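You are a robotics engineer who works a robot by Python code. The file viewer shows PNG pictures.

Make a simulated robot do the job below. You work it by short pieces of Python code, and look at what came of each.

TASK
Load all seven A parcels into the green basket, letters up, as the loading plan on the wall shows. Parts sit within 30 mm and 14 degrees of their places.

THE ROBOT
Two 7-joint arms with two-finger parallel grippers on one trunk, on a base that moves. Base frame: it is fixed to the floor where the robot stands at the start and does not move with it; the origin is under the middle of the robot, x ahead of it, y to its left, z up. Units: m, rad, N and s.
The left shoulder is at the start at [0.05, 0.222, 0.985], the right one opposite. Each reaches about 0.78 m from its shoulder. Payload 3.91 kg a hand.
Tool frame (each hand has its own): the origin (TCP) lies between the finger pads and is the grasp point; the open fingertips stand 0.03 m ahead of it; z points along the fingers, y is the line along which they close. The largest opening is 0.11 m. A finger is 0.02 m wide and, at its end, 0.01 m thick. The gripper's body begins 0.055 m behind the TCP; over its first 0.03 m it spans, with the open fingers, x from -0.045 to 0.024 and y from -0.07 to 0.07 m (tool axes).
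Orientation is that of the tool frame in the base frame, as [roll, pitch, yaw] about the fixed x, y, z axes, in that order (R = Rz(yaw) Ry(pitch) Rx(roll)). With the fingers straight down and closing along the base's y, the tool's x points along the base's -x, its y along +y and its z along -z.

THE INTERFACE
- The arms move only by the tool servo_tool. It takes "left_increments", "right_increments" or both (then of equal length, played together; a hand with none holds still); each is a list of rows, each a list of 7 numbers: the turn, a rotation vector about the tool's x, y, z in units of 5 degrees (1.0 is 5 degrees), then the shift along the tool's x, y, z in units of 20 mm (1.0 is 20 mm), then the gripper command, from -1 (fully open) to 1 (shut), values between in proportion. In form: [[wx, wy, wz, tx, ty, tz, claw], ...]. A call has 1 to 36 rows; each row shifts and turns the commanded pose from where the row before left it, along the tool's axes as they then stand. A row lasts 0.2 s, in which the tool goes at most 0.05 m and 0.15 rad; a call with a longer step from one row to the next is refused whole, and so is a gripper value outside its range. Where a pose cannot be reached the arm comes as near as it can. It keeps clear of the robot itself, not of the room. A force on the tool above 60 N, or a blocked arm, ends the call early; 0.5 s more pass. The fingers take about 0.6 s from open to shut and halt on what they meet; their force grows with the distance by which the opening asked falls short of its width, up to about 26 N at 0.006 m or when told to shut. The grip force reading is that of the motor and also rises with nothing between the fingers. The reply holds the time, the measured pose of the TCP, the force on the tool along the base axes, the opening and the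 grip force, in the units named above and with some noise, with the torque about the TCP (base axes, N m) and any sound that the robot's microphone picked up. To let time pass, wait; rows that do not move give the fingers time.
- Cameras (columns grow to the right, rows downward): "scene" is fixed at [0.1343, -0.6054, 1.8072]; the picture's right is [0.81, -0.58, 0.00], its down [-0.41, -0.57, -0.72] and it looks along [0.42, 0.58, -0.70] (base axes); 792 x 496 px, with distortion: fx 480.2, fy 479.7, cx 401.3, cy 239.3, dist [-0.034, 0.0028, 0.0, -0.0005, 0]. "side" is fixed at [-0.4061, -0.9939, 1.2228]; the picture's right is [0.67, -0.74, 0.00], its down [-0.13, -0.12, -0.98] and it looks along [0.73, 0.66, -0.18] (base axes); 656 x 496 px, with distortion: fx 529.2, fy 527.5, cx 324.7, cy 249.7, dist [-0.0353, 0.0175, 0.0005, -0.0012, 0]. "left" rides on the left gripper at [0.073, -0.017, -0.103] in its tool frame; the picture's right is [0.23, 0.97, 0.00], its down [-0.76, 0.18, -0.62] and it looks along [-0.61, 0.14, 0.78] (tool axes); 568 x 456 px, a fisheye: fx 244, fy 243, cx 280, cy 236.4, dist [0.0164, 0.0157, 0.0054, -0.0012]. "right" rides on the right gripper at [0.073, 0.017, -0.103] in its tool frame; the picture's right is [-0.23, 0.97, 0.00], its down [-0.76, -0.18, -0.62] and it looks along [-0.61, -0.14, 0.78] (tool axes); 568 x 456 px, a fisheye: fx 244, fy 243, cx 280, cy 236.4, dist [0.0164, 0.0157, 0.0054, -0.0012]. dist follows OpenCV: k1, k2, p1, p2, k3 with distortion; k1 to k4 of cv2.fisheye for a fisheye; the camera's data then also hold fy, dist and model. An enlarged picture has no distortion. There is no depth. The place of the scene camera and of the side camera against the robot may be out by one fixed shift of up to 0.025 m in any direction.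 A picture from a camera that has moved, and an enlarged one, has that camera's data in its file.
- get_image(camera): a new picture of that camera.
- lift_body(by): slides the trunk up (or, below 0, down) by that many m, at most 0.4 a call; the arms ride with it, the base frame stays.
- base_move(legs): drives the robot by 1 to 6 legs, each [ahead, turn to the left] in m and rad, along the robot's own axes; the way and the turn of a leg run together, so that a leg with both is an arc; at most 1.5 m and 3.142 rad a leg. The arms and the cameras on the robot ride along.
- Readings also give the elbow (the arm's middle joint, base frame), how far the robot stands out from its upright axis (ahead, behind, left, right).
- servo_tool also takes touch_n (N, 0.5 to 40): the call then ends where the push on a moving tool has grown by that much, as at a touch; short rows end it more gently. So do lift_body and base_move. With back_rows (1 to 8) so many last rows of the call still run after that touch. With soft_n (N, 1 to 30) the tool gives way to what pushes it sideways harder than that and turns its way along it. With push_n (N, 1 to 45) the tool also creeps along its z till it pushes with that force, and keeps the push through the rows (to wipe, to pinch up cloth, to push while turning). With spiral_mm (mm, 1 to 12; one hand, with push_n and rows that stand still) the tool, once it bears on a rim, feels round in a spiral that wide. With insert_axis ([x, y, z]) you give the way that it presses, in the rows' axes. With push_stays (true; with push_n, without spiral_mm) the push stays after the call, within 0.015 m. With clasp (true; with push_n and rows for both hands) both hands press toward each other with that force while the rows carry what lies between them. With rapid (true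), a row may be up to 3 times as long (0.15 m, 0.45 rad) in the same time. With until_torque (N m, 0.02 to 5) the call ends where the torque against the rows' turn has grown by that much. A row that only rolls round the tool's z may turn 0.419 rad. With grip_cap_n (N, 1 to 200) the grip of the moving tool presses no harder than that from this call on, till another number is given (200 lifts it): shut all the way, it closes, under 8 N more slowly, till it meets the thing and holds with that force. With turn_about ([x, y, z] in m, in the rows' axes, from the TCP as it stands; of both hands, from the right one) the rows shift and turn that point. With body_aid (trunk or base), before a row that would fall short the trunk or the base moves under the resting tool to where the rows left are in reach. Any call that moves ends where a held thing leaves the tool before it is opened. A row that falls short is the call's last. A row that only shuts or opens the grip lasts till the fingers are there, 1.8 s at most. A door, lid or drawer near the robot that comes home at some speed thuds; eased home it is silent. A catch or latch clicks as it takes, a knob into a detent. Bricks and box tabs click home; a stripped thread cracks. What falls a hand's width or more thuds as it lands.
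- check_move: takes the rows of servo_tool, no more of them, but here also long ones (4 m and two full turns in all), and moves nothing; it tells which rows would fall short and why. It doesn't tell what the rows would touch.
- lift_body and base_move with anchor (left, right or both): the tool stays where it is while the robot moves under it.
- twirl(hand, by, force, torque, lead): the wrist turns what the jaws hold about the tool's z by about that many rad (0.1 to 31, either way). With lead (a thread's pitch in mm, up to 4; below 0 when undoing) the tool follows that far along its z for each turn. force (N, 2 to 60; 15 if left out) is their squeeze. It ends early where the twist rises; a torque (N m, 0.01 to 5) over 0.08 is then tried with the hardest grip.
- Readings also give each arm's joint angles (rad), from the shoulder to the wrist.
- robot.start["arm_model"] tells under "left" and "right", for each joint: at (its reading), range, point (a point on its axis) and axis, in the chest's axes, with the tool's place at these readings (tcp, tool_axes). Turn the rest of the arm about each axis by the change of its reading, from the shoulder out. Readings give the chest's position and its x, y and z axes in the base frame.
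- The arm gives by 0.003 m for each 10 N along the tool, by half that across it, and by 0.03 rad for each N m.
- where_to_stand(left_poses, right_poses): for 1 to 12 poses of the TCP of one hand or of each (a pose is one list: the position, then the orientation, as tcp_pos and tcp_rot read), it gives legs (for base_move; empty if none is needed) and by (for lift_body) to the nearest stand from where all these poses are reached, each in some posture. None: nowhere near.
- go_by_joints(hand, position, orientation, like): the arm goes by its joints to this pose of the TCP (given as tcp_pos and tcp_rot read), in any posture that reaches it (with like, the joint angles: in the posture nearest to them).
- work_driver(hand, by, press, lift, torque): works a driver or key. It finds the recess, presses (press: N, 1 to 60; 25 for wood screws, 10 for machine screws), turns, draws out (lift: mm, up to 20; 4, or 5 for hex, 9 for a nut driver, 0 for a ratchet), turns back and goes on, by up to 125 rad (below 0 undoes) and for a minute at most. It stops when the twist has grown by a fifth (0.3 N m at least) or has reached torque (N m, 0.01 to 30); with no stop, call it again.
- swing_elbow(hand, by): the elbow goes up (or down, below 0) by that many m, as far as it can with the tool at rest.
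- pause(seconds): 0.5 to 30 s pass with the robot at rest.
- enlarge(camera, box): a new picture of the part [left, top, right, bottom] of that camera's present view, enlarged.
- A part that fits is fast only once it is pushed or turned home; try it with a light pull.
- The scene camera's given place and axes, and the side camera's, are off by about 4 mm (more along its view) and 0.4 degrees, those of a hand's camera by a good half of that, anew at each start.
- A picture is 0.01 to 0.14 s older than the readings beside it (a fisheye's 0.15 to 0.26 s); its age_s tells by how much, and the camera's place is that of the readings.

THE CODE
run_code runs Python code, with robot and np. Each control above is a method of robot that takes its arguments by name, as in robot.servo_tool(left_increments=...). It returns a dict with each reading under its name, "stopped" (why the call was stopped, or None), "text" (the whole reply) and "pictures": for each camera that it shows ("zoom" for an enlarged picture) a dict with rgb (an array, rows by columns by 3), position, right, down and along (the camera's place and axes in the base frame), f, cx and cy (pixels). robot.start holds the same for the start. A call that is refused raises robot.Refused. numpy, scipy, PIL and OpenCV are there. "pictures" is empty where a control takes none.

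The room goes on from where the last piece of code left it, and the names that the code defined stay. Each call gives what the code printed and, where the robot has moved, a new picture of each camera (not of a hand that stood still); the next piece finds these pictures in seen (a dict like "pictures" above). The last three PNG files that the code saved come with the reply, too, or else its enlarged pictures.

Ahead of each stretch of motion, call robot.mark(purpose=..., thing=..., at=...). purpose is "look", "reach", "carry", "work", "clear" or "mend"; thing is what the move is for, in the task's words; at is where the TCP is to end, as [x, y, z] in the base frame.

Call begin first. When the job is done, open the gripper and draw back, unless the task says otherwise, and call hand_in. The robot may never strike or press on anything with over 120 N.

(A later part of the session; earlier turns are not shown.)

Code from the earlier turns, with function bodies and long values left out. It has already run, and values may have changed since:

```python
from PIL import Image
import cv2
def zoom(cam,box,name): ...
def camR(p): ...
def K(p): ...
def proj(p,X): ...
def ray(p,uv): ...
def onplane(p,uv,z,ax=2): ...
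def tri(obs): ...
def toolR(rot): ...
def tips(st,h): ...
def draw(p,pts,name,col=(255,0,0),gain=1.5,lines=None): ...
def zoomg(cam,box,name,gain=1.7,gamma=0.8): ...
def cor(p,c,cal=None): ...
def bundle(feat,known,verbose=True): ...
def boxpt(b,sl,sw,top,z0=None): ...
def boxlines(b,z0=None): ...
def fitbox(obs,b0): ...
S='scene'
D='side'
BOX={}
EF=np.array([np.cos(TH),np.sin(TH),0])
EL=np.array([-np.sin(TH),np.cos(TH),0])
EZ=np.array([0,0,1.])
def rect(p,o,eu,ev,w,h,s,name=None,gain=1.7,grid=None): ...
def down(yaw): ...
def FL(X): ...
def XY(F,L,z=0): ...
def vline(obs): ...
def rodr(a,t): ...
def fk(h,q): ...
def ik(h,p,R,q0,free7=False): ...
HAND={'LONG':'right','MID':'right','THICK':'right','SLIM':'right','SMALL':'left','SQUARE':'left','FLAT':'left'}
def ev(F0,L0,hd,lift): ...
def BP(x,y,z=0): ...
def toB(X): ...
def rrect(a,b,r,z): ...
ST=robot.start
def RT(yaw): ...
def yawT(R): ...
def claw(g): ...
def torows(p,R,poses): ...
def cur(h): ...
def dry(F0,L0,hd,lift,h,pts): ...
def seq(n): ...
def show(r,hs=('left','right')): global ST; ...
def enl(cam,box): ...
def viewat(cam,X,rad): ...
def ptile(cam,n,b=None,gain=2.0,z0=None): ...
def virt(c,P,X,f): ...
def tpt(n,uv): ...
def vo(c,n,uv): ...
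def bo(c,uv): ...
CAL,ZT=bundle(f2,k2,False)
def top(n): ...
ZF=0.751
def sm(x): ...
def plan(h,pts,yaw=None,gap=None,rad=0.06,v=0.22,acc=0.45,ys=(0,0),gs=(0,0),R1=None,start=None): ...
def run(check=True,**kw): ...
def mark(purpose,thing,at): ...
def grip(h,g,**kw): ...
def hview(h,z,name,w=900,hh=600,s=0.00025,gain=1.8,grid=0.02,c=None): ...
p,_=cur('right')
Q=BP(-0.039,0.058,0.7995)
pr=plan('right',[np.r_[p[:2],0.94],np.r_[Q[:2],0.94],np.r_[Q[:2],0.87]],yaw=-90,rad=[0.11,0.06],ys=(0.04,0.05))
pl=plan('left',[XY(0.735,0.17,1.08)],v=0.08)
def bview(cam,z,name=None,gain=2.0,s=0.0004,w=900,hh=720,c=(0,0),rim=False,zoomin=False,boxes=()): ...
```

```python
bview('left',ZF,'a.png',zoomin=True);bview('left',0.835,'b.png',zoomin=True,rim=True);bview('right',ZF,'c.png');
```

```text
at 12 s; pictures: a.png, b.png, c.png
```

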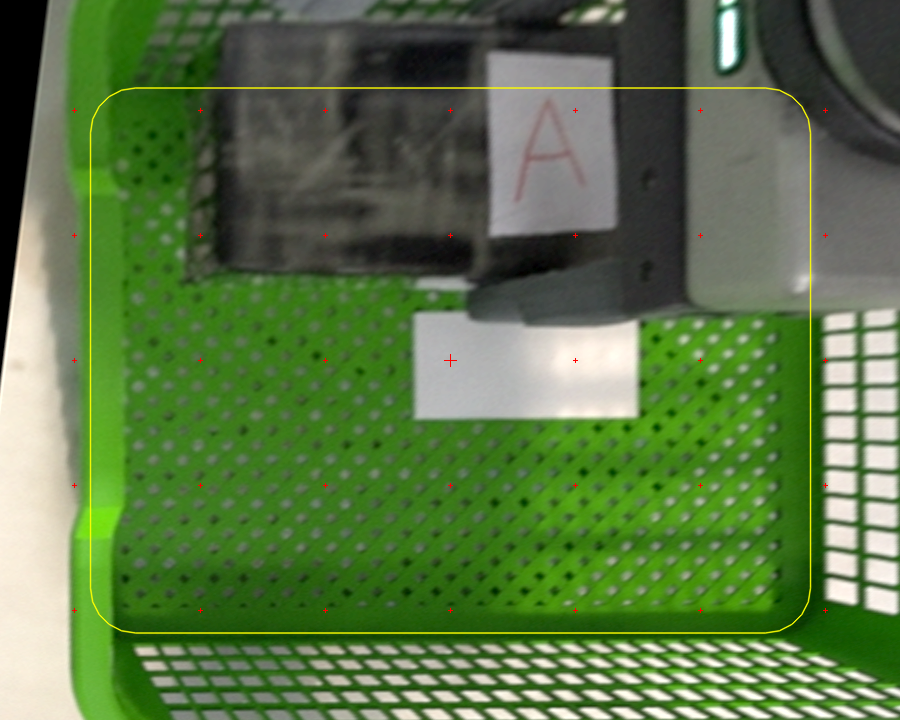

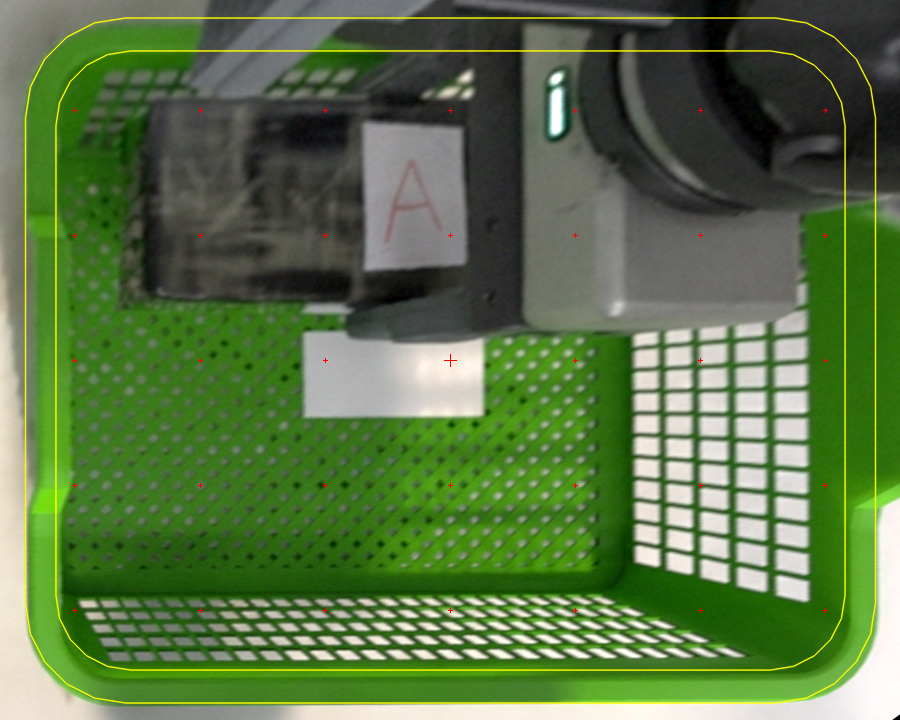

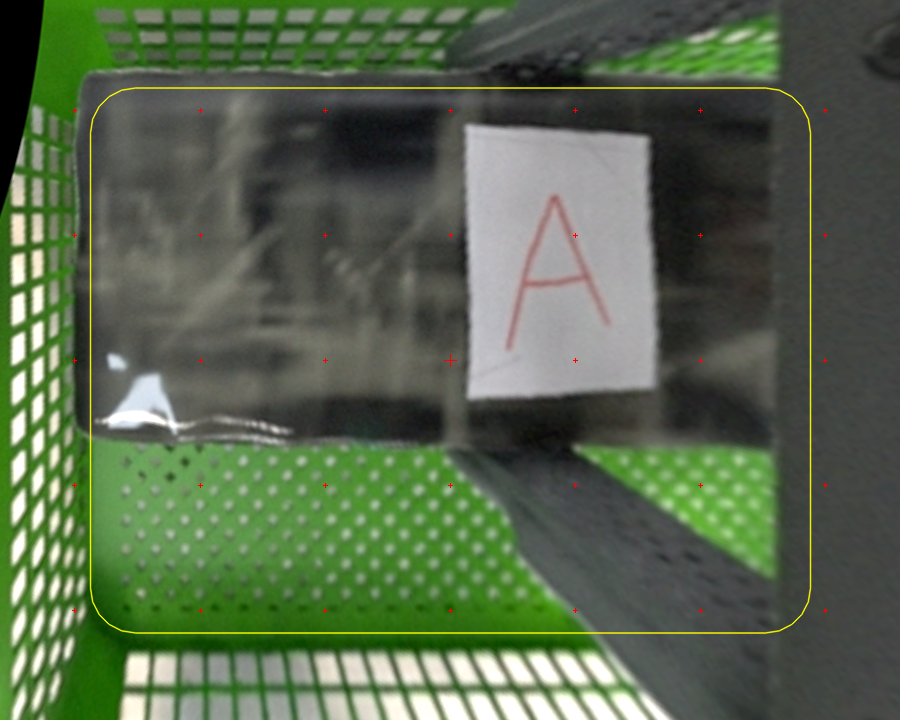

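```python
BF=0.6808; BL=-0.0712
Q=BP(-0.0385,0.0575,0.799)
mark('carry','LONG A parcel',Q)
r=run(right=plan('right',[Q],yaw=-90,v=0.09,acc=0.25))
```

```text
7 rows stopped: None t 13.4 base [ 0.287 -0.063] -13.8 chest z 1.055
right FL [ 0.7378 -0.0313  0.7977] B [-39.9  57. ] yaw -90.1 z-axis [ 0.003  0.001 -1.   ] gap 0.0776 gf 26.1 force FL [-0.7 -0.3 -1.4] tq [-0.05, 0.04, -0.04] 
   q [1.567, -0.257, -1.829, 1.045, -1.442, 1.344, -0.52] elbow [ 0.582 -0.263  1.048]
right joints allow a turn about the tool's z of [3.665, -2.443]
at 13 s; pictures: scene, right, side
```

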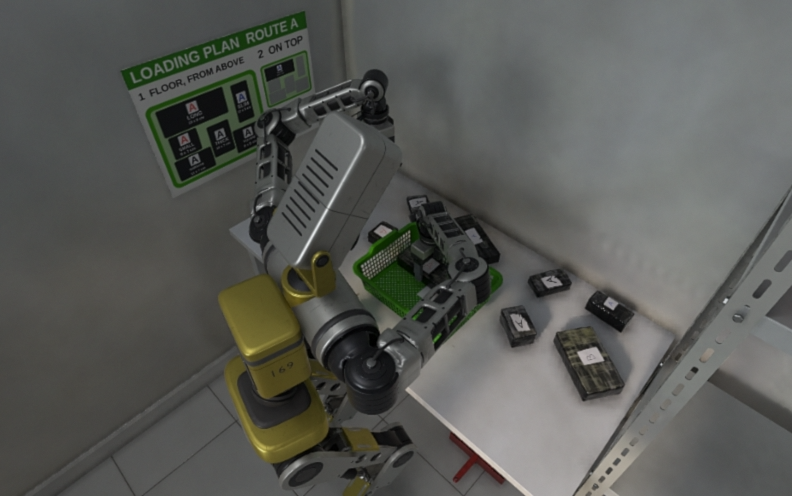

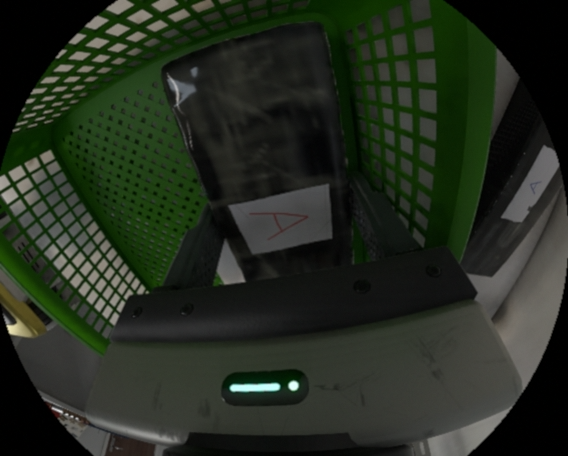

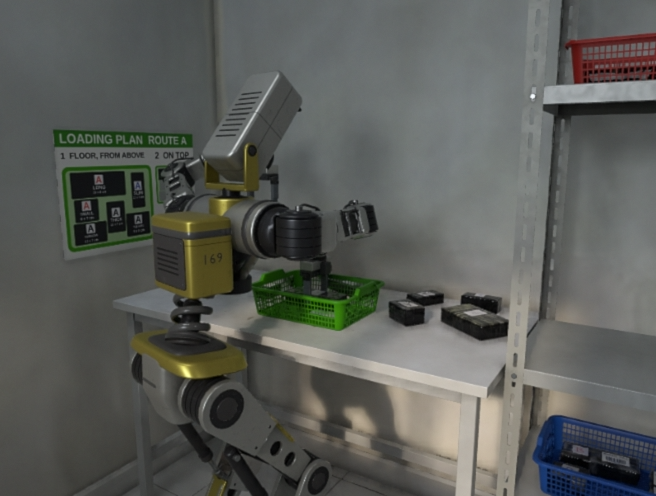

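```python
p,R=cur('right')
mark('clear','LONG A parcel',p+EZ*0.13)
r=grip('right',0.084)
r=run(right=plan('right',[p+EZ*0.13]))
def dry(F0,L0,hd,h,pts):
    bx,by,bh=ST['robot x, y, heading']
    Rz=rodr([0,0,1],bh-np.radians(hd))
    poses=[(Rz@np.array([F-F0,L-L0,z])+[bx,by,0],Rz@toolR(down(np.radians(y))),0.09) for F,L,z,y in pts]
    return robot.check_move(**{h+'_increments':torows(*cur(h),poses)})['text']
for n in('MID','THICK','SLIM'): print(n,dry(0.379,-0.072,3,HAND[n],seq(n)))
```

```text
1 rows stopped: None t 14.0 base [ 0.287 -0.063] -13.8 chest z 1.055
right FL [ 0.7377 -0.0311  0.7978] B [-40.1  56.9] yaw -90.1 z-axis [ 0.003  0.001 -1.   ] gap 0.0836 gf 0.0 force FL [-0.3 -0.   0.4] tq [0.0, -0.02, 0.02] 
   q [1.567, -0.257, -1.829, 1.045, -1.442, 1.344, -0.522] elbow [ 0.582 -0.263  1.048]
left_mean force [0.06, -0.04, 0.07]
right_mean force [0.17, 0.0, -0.83]
right joints allow a turn about the tool's z of [3.665, -2.443]
7 rows stopped: None t 15.9 base [ 0.287 -0.063] -13.8 chest z 1.055
right FL [ 0.7397 -0.0313  0.93  ] B [-39.9  58.9] yaw -90.1 z-axis [ 0.003  0.002 -1.   ] gap 0.0836 gf 0.2 force FL [-0.1  0.4  0.7] tq [0.01, -0.05, 0.0] 
   q [1.794, -0.241, -1.658, 1.04, -1.312, 1.559, -0.539] elbow [ 0.574 -0.266  1.117]
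right joints allow a turn about the tool's z of [3.665, -2.443]
MID every row is in reach
THICK every row is in reach
SLIM every row is in reach
at 16 s; pictures: scene, right, side
```

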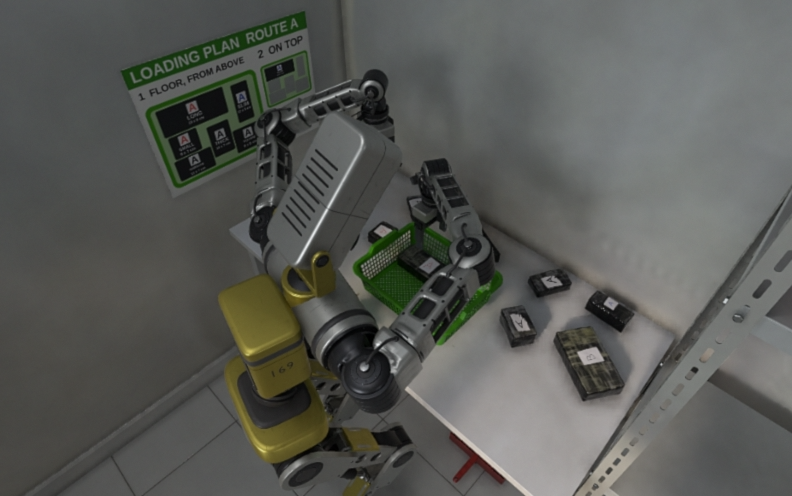

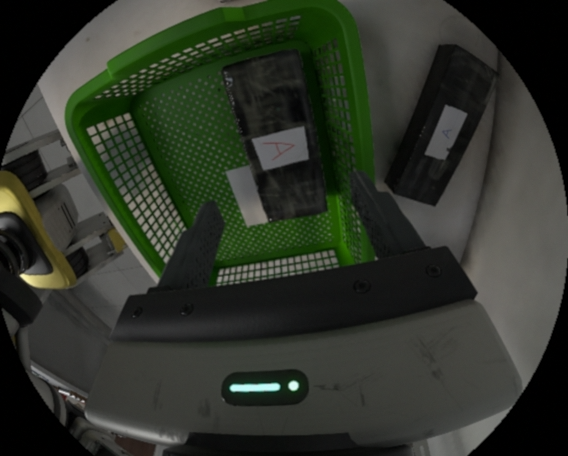

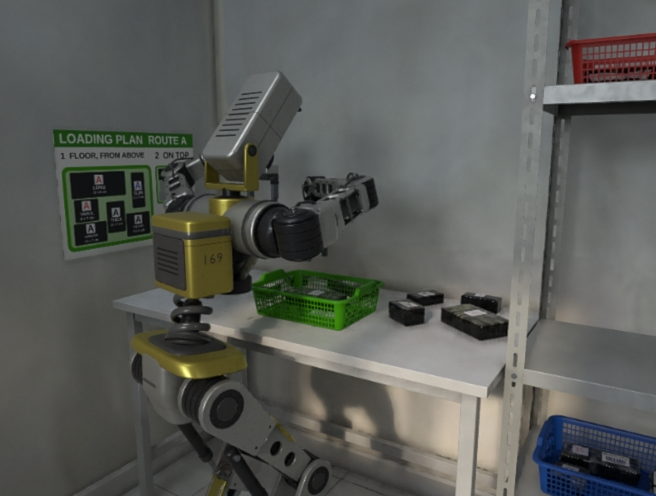

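```python
pr=cor(seen['right'],'right');ps_=cor(seen['side'],D);pc_=cor(seen['scene'],S)
X,e=tri([(pr,(70,278)),(ps_,(240,360)),(pc_,(324,432))]);print(FL(X),e)
for uv in((76,272),(50,225),(20,180)): print(FL(onplane(pr,uv,X[2])),FL(onplane(pr,uv,X[2]-0.03)))
print('table edge',FL(onplane(pr,(75,175),ZT)),FL(onplane(pr,(52,120),ZT)))
print('wall',FL(onplane(pr,(487,190),ZT)))
zoomg('side',[110,270,360,496],'a.png'); bview('right',0.789,'b.png');
```

```text
[ 0.2235612  -0.17311464  0.77309056] [np.float64(0.006948962020453666), np.float64(0.007764971611811189), np.float64(0.009595003229369336)]
[ 0.27091419 -0.15142771  0.77309056] [ 0.21527646 -0.17379605  0.74309056]
[ 0.30906598 -0.03561552  0.77309056] [ 0.25781133 -0.04467876  0.74309056]
[0.31055825 0.06181097 0.77309056] [0.25947503 0.06394059 0.74309056]
table edge [0.41801681 0.01684505 0.74718896] [0.43104674 0.10928351 0.74718896]
wall [ 1.0550177  -0.16309295  0.74718896]
at 16 s; pictures: a.png, b.png
```

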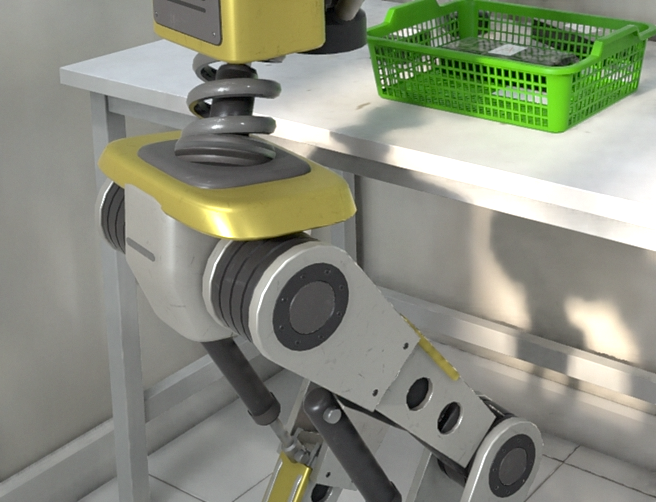

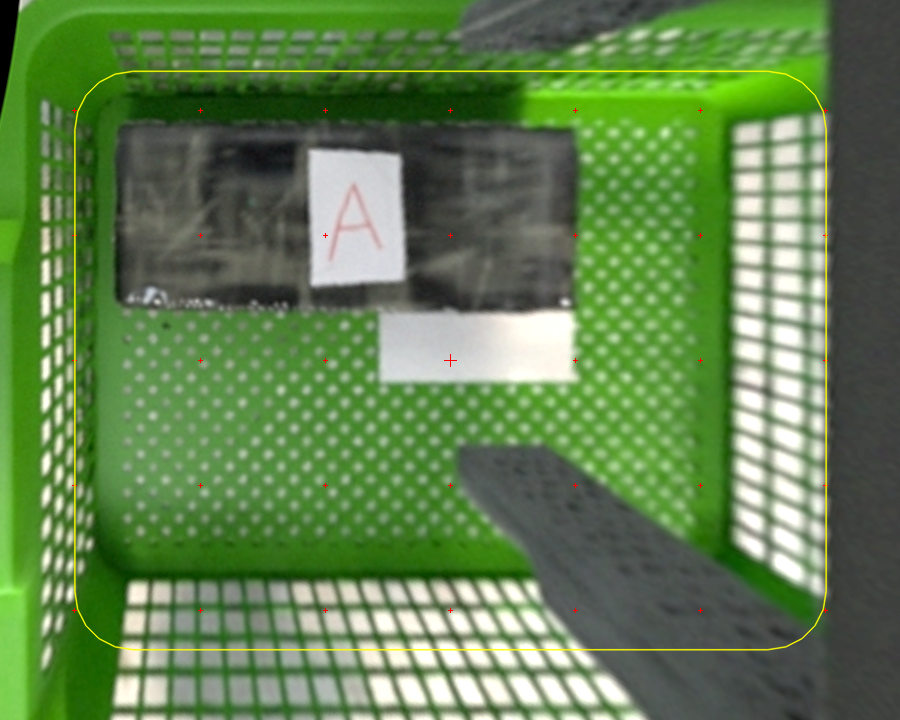

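```python
G=np.r_[BOX['MID'][:2],0.794]-EF*0.002
mark('reach','NARROW A parcel',G)
show(robot.base_move(legs=[[0.092,0.29]]))
if not ST['stopped']:
    r=run(right=plan('right',[G+EZ*0.14,G+EZ*0.06],yaw=-29,gap=0.09,rad=0.07,ys=(0,0.02)))
    hview('right',0.7843,'a.png');
```

```text
stopped: stopped in leg 1: the robot was blocked (the scanner: something stands in the base's way); the commanded pose is now the measured one t 18.8 base [ 0.317 -0.065] -9.0 chest z 1.0558
left FL [0.7403 0.2018 1.0799] B [-273.    59.5] yaw -9.0 z-axis [ 0.     0.003 -1.   ] gap 0.11 gf 0.1 force FL [-0.1 -0.1 -0.5] tq [-0.02, 0.0, 0.02] 
   q [2.197, 1.124, -1.635, 1.742, -1.197, 2.011, -2.449] elbow [0.557 0.381 1.143]
right FL [0.761  0.0023 0.9296] B [-73.5  80.2] yaw -85.3 z-axis [ 0.001  0.002 -1.   ] gap 0.0836 gf 0.1 force FL [0.  0.1 0. ] tq [-0.02, 0.02, 0.02] 
   q [1.794, -0.241, -1.658, 1.042, -1.312, 1.559, -0.538] elbow [ 0.618 -0.248  1.118]
stops so far 1
stopped in leg 1 the robot was blocked (the scanner: something stands in the base's way); the commanded pose is now the measured one
at 19 s; pictures: scene, right, left, side
```

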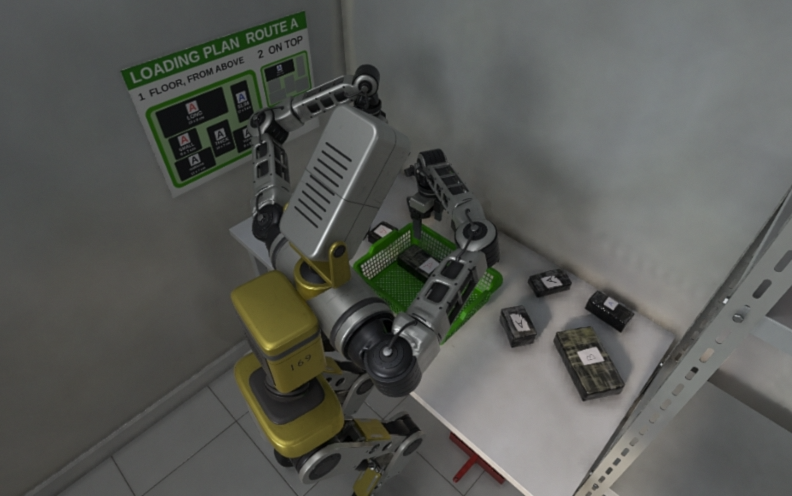

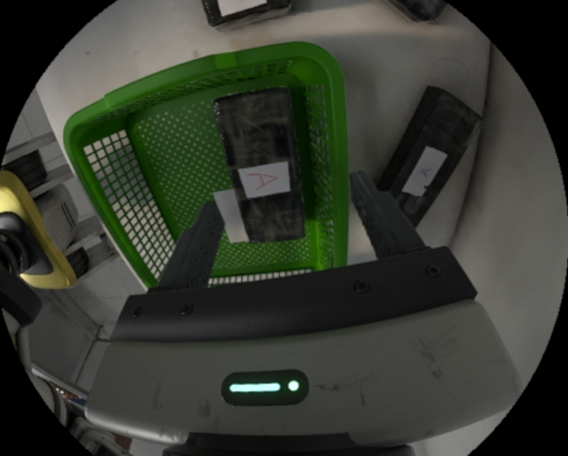

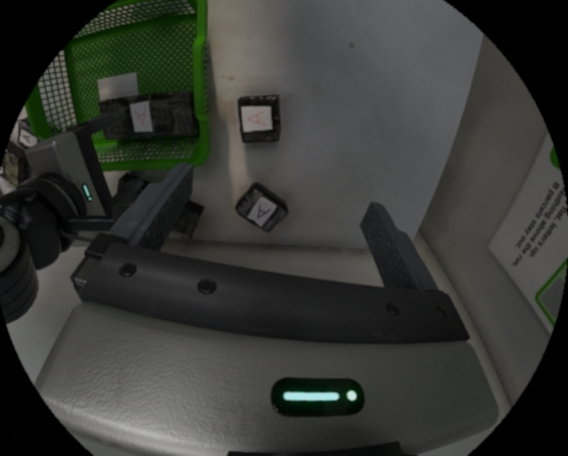

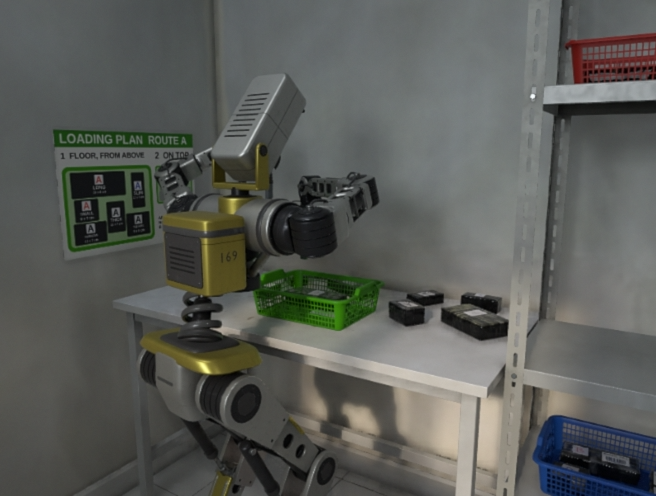

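```python
print(ST['text'])
e1=zoomg('side',[130,300,380,496],'a.png'); e2=zoomg('scene',[260,370,520,496],'b.png'); e3=zoomg('right',[0,100,150,320],'c.png')
```

```text
time: 18.8
left_tcp_pos: [0.6929, 0.3297, 1.0799]
left_tcp_rot: [3.139, 0.0, -3.12]
left_force: [-0.1, -0.1, -0.5]
left_torque: [-0.02, 0.0, 0.02]
left_finger_gap: 0.11
left_gripper_force: 0.1
left_joint angles: [2.197, 1.124, -1.635, 1.742, -1.197, 2.011, -2.449]
left_elbow: [0.4803, 0.4739, 1.1428]
right_tcp_pos: [0.7486, 0.137, 0.9296]
right_tcp_rot: [3.14, -0.002, 1.831]
right_force: [0.0, 0.1, 0.0]
right_torque: [-0.02, 0.02, 0.02]
right_finger_gap: 0.0836
right_gripper_force: 0.1
right_joint angles: [1.794, -0.241, -1.658, 1.042, -1.312, 1.559, -0.538]
right_elbow: [0.6526, -0.1345, 1.1176]
trunk travel left (down, up): [-0.298, 0.184]
robot x, y, heading: [0.3233, -0.0079, 0.021]
stands out: [0.491, 0.293, 0.545, 0.293]
chest position: [0.321, -0.0113, 1.0558]
chest axes: [[0.9998, 0.0222, 0.0], [-0.0222, 0.9998, 0.0], [0.0, 0.0, 1.0]]
stops so far: 1
stopped in leg 1: the robot was blocked (the scanner: something stands in the base's way); the commanded pose is now the measured one
at 19 s; pictures: a.png, b.png, c.png
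```

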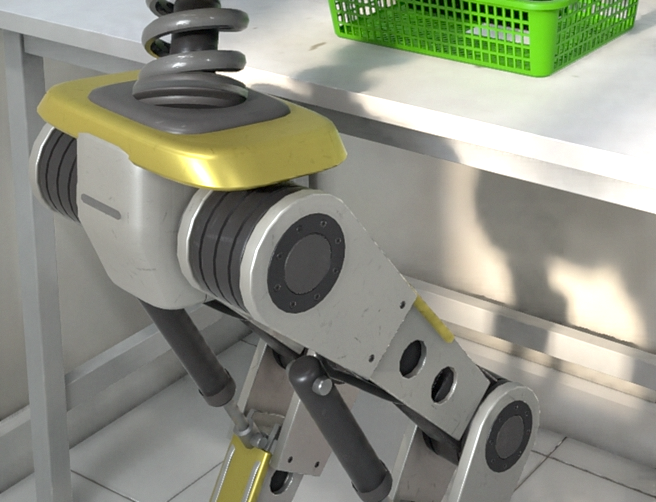

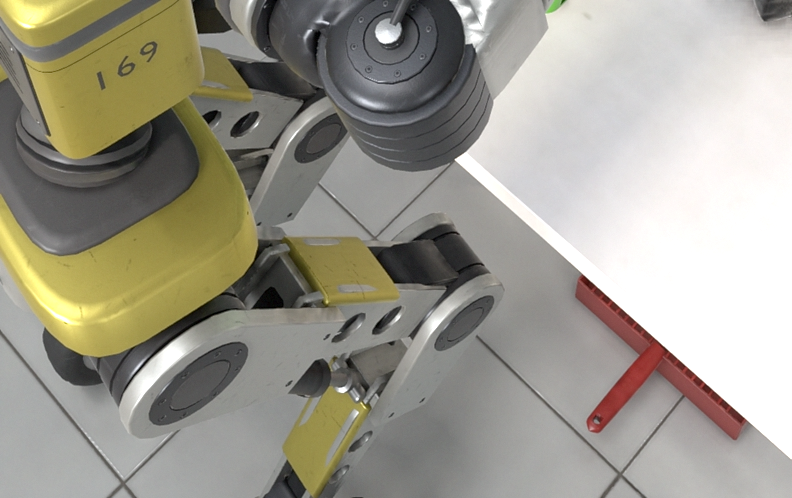

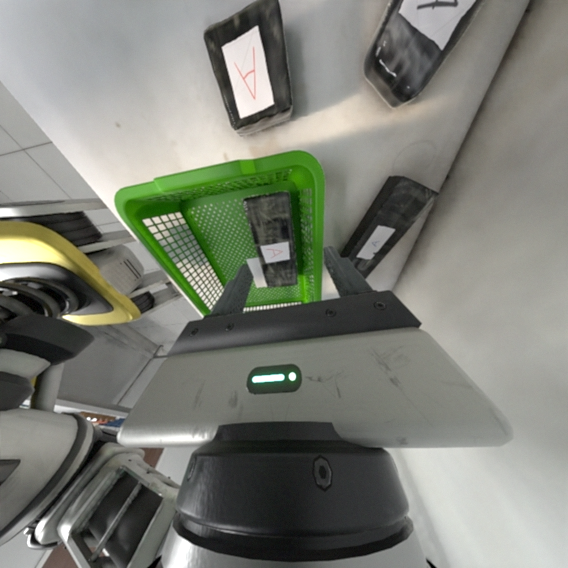

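```python
a,b=cor(e1,D),cor(e2,S)
for n,u,v in(('hip',(307,263),(198,383)),('knee',(509,437),(464,322)),('thigh pad',(417,298),(325,303)),('plate',(346,157),(254,262))):
    X,e=tri([(a,u),(b,v)]);print(n,FL(X).round(3),np.round(e,4))
for uv in((590,430),(576,296),(738,438)): print('brush',FL(onplane(b,uv,0.01)).round(3))
print('apron bottom',[FL(onplane(a,(560,200),z)).round(3) for z in(.72,.70,.68,.66)])
for s in((0.317,-0.065,-9),(0.317,-0.065,10),(0.317,-0.065,20),(0.317,-0.065,30)):
    for n in('MID','THICK','SLIM'): print(s,n,dry(*s,HAND[n],seq(n))[:400])
```

```text
hip [ 0.186 -0.218  0.708] [0. 0.]
knee [ 0.444 -0.253  0.417] [0.0008 0.0008]
thigh pad [ 0.318 -0.221  0.619] [0.0095 0.0095]
plate [ 0.259 -0.204  0.771] [0.0007 0.0007]
brush [ 0.582 -0.341  0.01 ]
brush [ 0.692 -0.228  0.01 ]
brush [ 0.695 -0.47   0.01 ]
apron bottom [array([ 0.377, -0.348,  0.72 ]), array([ 0.415, -0.326,  0.7  ]), array([ 0.454, -0.304,  0.68 ]), array([ 0.492, -0.282,  0.66 ])]
(0.317, -0.065, -9) MID right hand would fall short: row 1, 2, 3, 4 (row 1: the arm is stretched; short by 0.076 m and 0.209 rad; another posture of the arm reaches the last pose; with body_aid the robot looks for a place from which the rows are in reach)
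(0.317, -0.065, -9) THICK every row is in reach
(0.317, -0.065, -9) SLIM right hand would fall short: row 1, 2, 3, 4 (row 1: the arm is stretched; short by 0.15 m and 0.035 rad; another posture of the arm reaches the last pose; with body_aid the robot looks for a place from which the rows are in reach)
(0.317, -0.065, 10) MID every row is in reach
(0.317, -0.065, 10) THICK every row is in reach
(0.317, -0.065, 10) SLIM right hand would fall short: row 1, 2, 3 (row 1: the arm is stretched; short by 0.029 m and 0.017 rad; another posture of the arm reaches the last pose; with body_aid the robot looks for a place from which the rows are in reach)
(0.317, -0.065, 20) MID every row is in reach
(0.317, -0.065, 20) THICK every row is in reach
(0.317, -0.065, 20) SLIM every row is in reach
(0.317, -0.065, 30) MID every row is in reach
(0.317, -0.065, 30) THICK every row is in reach
(0.317, -0.065, 30) SLIM every row is in reach
at 19 s; pictures: scene, side
```

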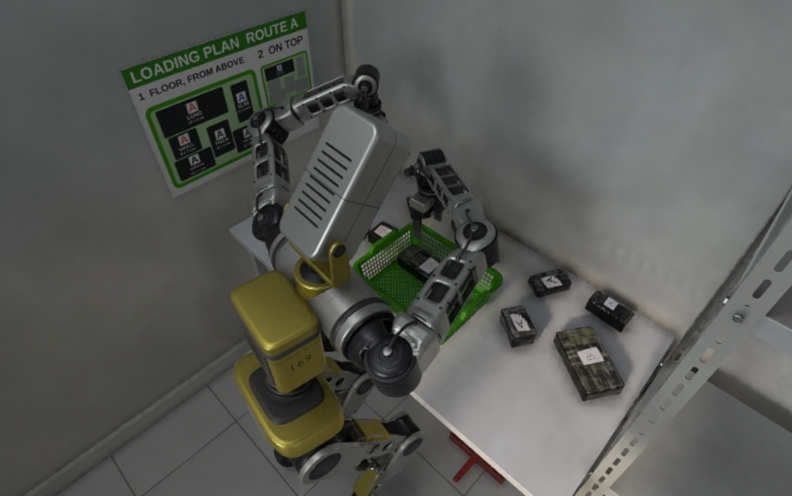

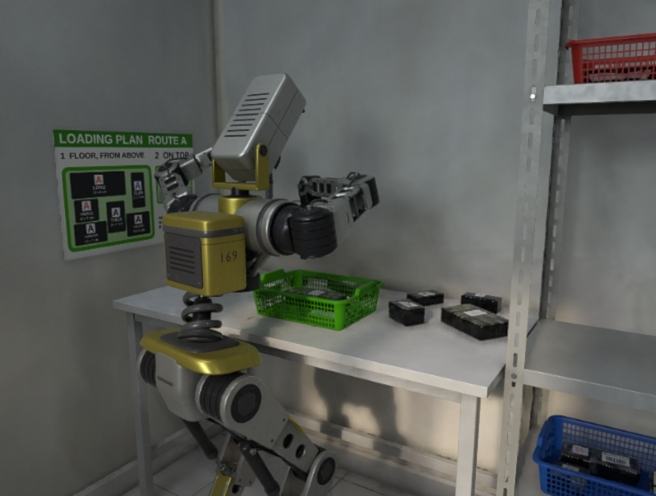

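```python
G=np.r_[BOX['SQUARE'][:2],0.797]-EF*0.004
mark('reach','SQUARE A parcel',G)
pl=plan('left',[G+EZ*0.15,G+EZ*0.055],yaw=54.4,gap=0.10,rad=0.09,ys=(0,0.01))
pr=plan('right',[XY(0.78,-0.41,0.93)],yaw=-56,gap=0.09,v=0.26)
r=run(left=pl,right=pr)
hview('left',0.787,'a.png');
```

```text
Traceback (most recent call last):
  File "code34", line 6, in <module>
    r=run(left=pl,right=pr)
  File "code23", line 34, in run
    r=robot.servo_tool(**a,**kw)
Refused: row 4 steps farther than a row can; nothing moved
at 19 s; pictures: scene, side
```

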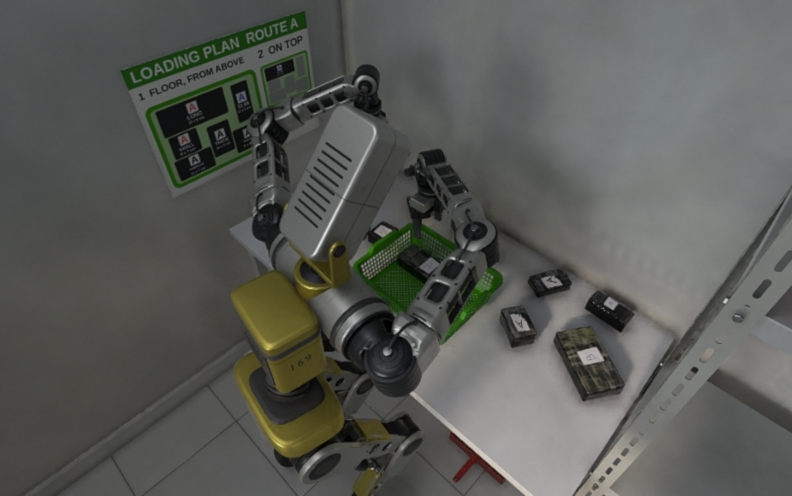

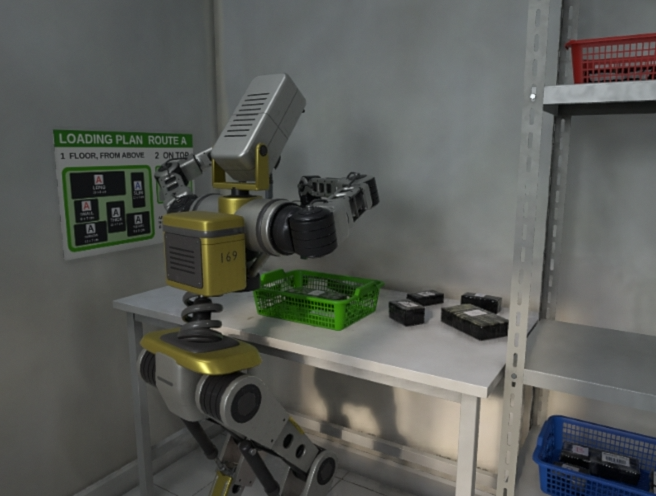

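```python
pr=plan('right',[XY(0.78,-0.41,0.93)],yaw=-56,gap=0.09,v=0.23)
r=run(left=pl,right=pr)
hview('left',0.787,'a.png');
```

```text
13 rows stopped: None t 21.7 base [ 0.317 -0.065] -9.0 chest z 1.0558
left FL [0.9304 0.1856 0.851 ] B [-256.8  249.6] yaw 54.2 z-axis [ 0.001  0.003 -1.   ] gap 0.101 gf 0.0 force FL [-0.7 -0.4  0.3] tq [0.03, 0.01, -0.01] 
   q [1.658, 0.703, -1.817, 0.99, -1.412, 1.452, -1.77] elbow [0.662 0.285 1.07 ]
right FL [ 0.7806 -0.4098  0.9289] B [338.6  99.8] yaw -56.2 z-axis [ 0.003  0.001 -1.   ] gap 0.0896 gf 0.1 force FL [ 0.5  0.3 -1.1] tq [-0.02, 0.02, 0.02] 
   q [1.782, 0.787, -1.688, 1.419, -1.429, 1.623, -1.691] elbow [ 0.516 -0.521  1.101]
left joints allow a turn about the tool's z of [1.222, -4.712]
right joints allow a turn about the tool's z of [4.712, -1.222]
stops so far 1
at 22 s; pictures: scene, right, left, side, a.png
```

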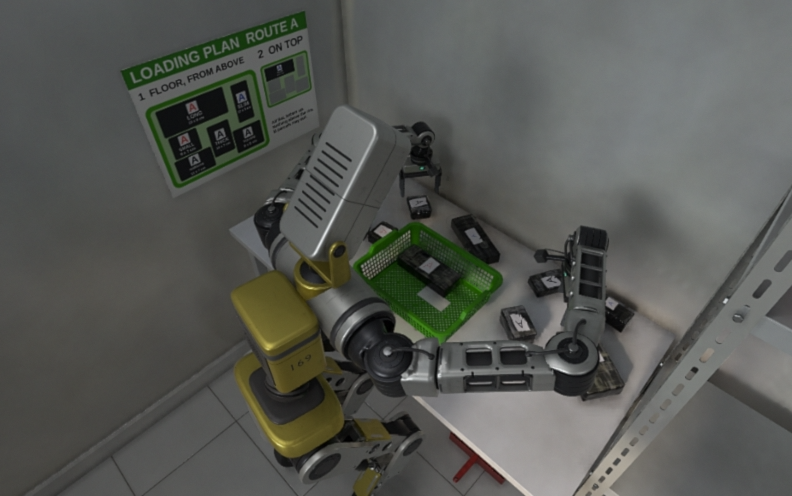

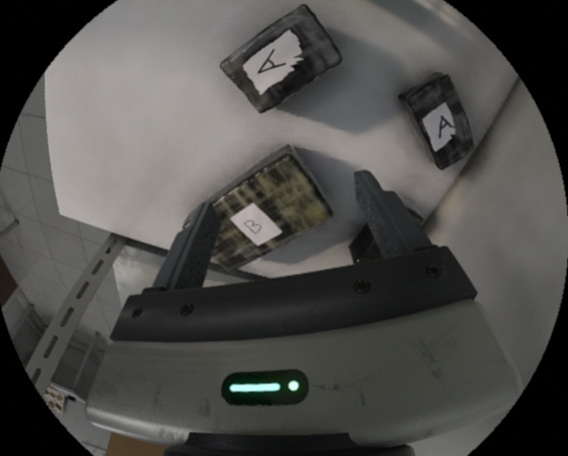

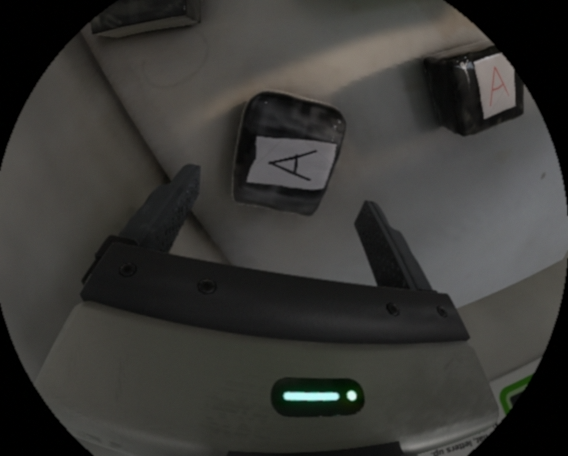

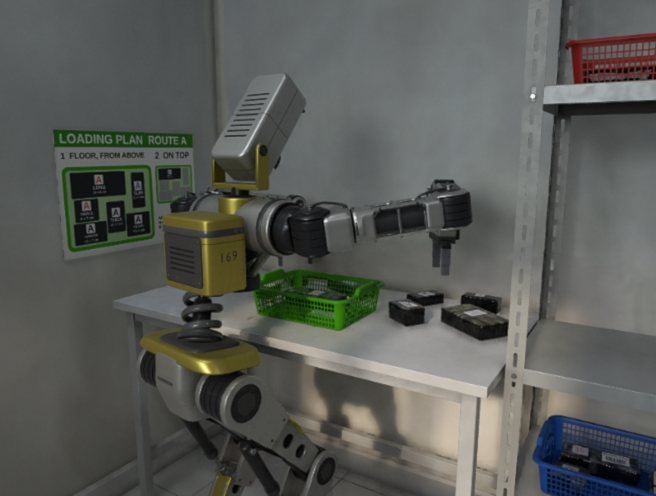

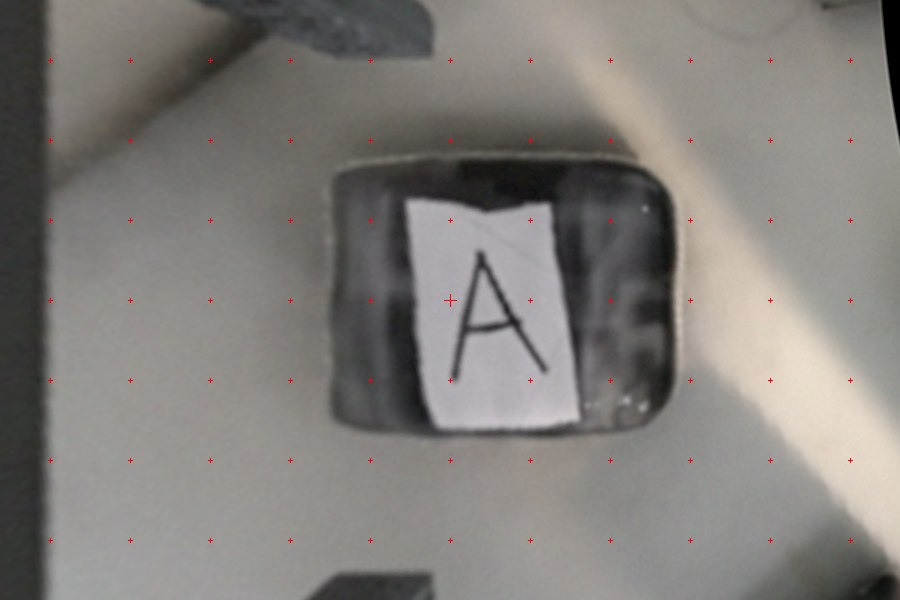

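```python
def off(h,dx,dy,z):
    p,R=cur(h);R=RT(yawT(R)); return np.r_[(p+R[:,0]*dx+R[:,1]*dy)[:2],z]
G=off('left',0.0115,-0.001,0.794)
mark('reach','SQUARE A parcel',G)
r=run(left=plan('left',[G],yaw=54.4,v=0.12))
r=grip('left',0.0)
hview('left',0.785,'a.png');
```

```text
5 rows stopped: None t 23.1 base [ 0.317 -0.065] -9.0 chest z 1.0558
left FL [0.9241 0.1733 0.7946] B [-244.5  243.3] yaw 54.8 z-axis [-0.001 -0.007 -1.   ] gap 0.101 gf 0.0 force FL [-0.2 -0.2 -0.7] tq [-0.03, -0.01, -0.04] 
   q [1.555, 0.696, -1.822, 1.014, -1.433, 1.34, -1.728] elbow [0.662 0.282 1.046]
left joints allow a turn about the tool's z of [1.222, -4.712]
stops so far 1
1 rows stopped: None t 24.1 base [ 0.317 -0.065] -9.0 chest z 1.0558
left FL [0.9241 0.1735 0.7945] B [-244.7  243.3] yaw 54.8 z-axis [-0.001 -0.007 -1.   ] gap 0.076 gf 26.0 force FL [0.5 0.4 0.1] tq [0.04, 0.01, -0.03] 
   q [1.555, 0.696, -1.822, 1.014, -1.433, 1.34, -1.728] elbow [0.662 0.282 1.046]
left_mean force [0.05, -0.03, 0.05]
right_mean force [0.04, 0.1, -0.4]
left joints allow a turn about the tool's z of [1.222, -4.712]
stops so far 1
at 24 s; pictures: scene, left, side, a.png
```

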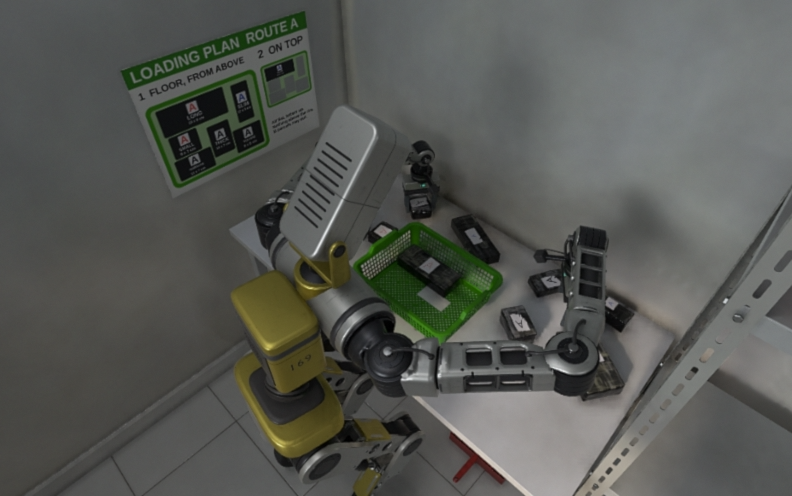

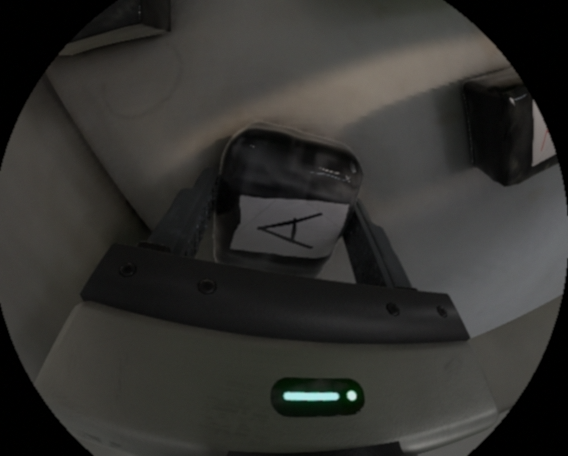

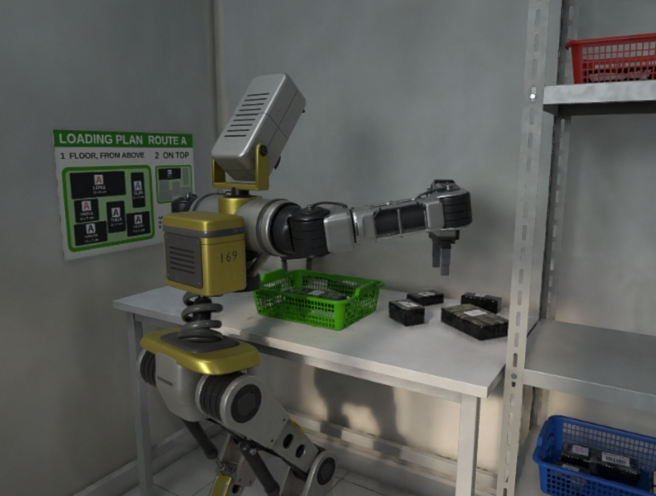

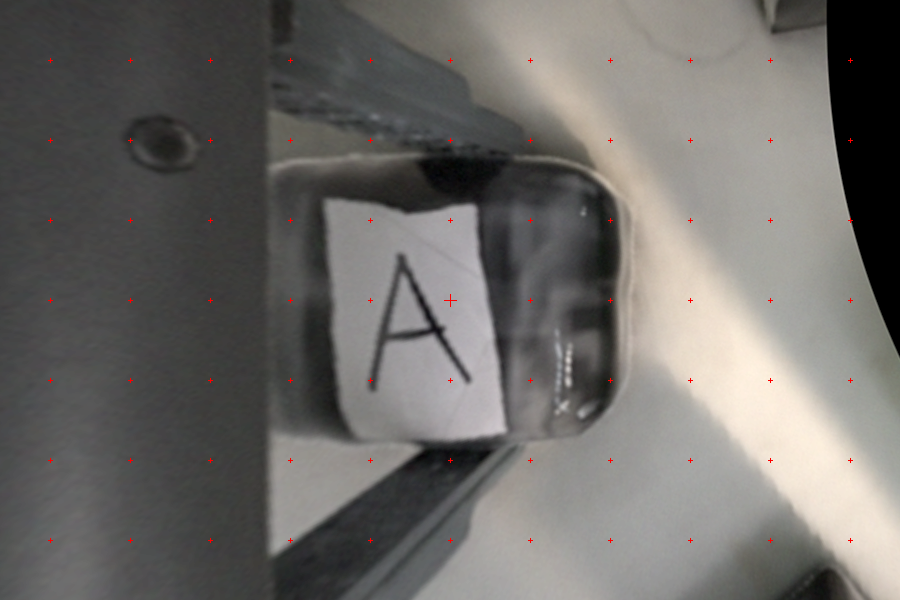

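```python
p,_=cur('left'); Q=BP(0.097,-0.057,0.796)
mark('carry','SQUARE A parcel',Q)
r=run(left=plan('left',[np.r_[p[:2],0.93],np.r_[Q[:2],0.93],np.r_[Q[:2],0.865]],yaw=90,rad=[0.11,0.06],ys=(0.04,0.05)))
bview('left',0.835,'a.png',rim=True);bview('left',ZF,'b.png');
```

```text
17 rows stopped: None t 27.8 base [ 0.317 -0.065] -9.0 chest z 1.0557
left FL [ 0.6251 -0.1689  0.8649] B [ 97.7 -55.7] yaw 89.8 z-axis [-0.006  0.006 -1.   ] gap 0.076 gf 25.5 force FL [-1.2  0.5 -1.1] tq [0.0, -0.03, 0.0] 
   q [1.857, 0.07, -1.827, 1.833, -1.34, 1.279, 0.271] elbow [0.683 0.099 1.134]
left joints allow a turn about the tool's z of [3.316, -3.316]
stops so far 1
at 28 s; pictures: scene, left, side, a.png, b.png
```

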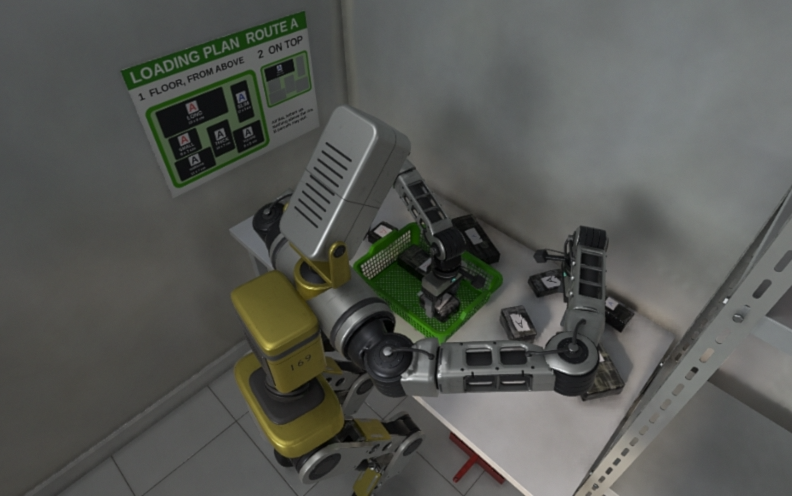

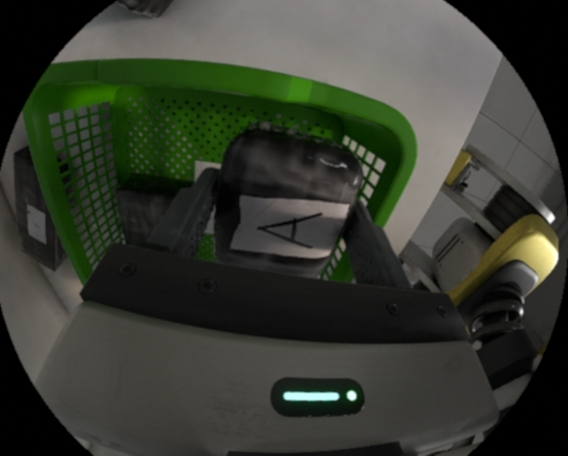

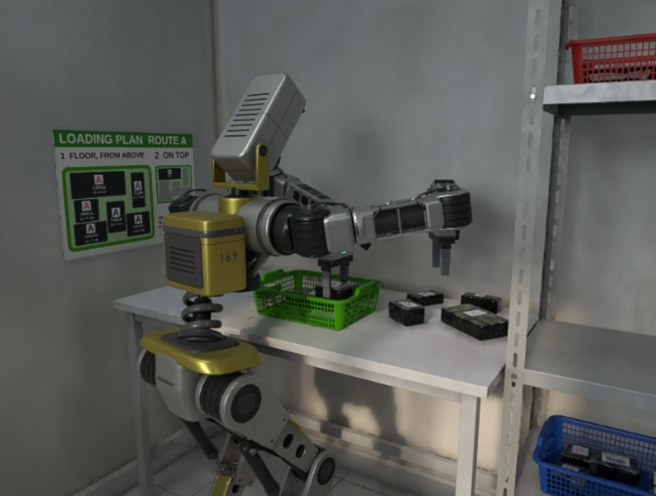

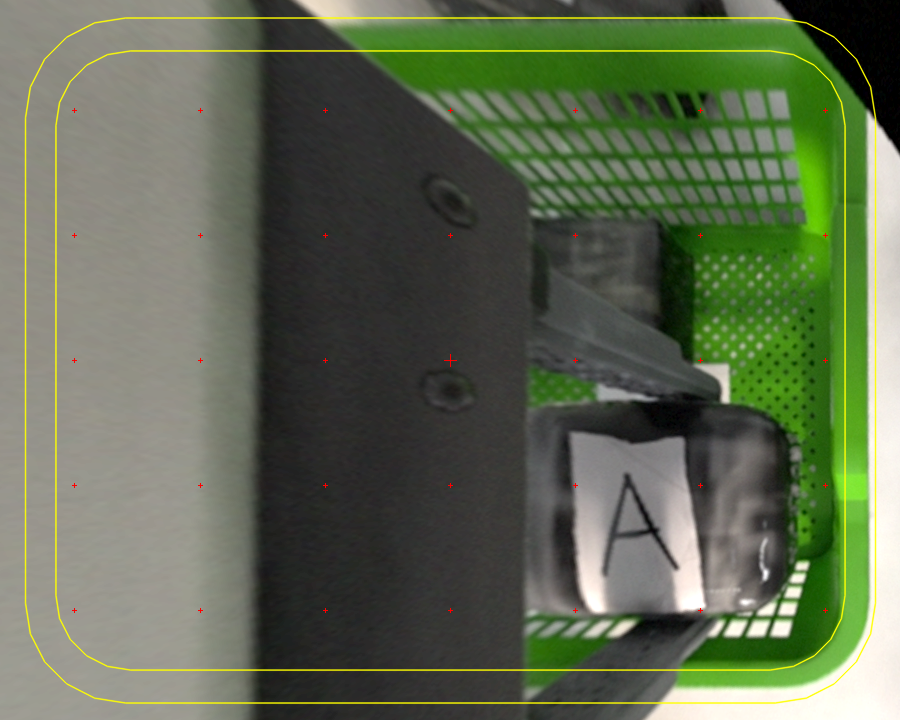

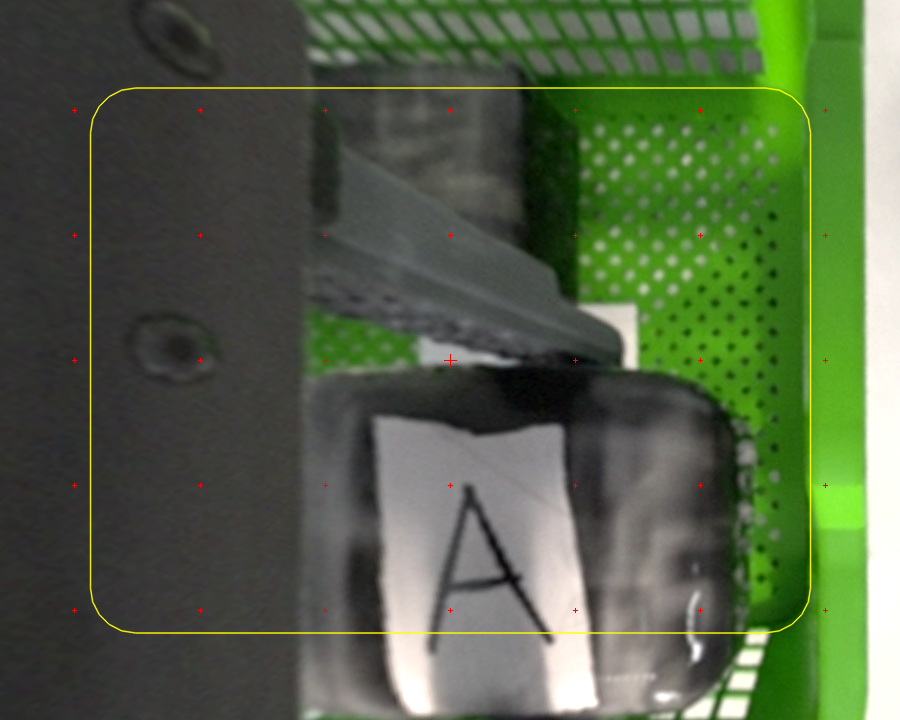

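```python
BF,BL=0.6833,-0.0692
Q=BP(0.098,-0.058,0.7965)
mark('carry','SQUARE A parcel',Q)
r=run(left=plan('left',[Q],yaw=90,v=0.09,acc=0.25))
```

```text
7 rows stopped: None t 29.5 base [ 0.317 -0.065] -9.0 chest z 1.0558
left FL [ 0.6247 -0.167   0.7977] B [ 97.8 -58.6] yaw 90.2 z-axis [ 0.004 -0.003 -1.   ] gap 0.076 gf 25.7 force FL [-0.1  0.7  0.8] tq [-0.09, -0.08, 0.02] 
   q [1.74, 0.038, -1.951, 1.822, -1.496, 1.168, 0.326] elbow [0.687 0.093 1.101]
left joints allow a turn about the tool's z of [3.316, -2.967]
stops so far 1
at 29 s; pictures: scene, left, side
```

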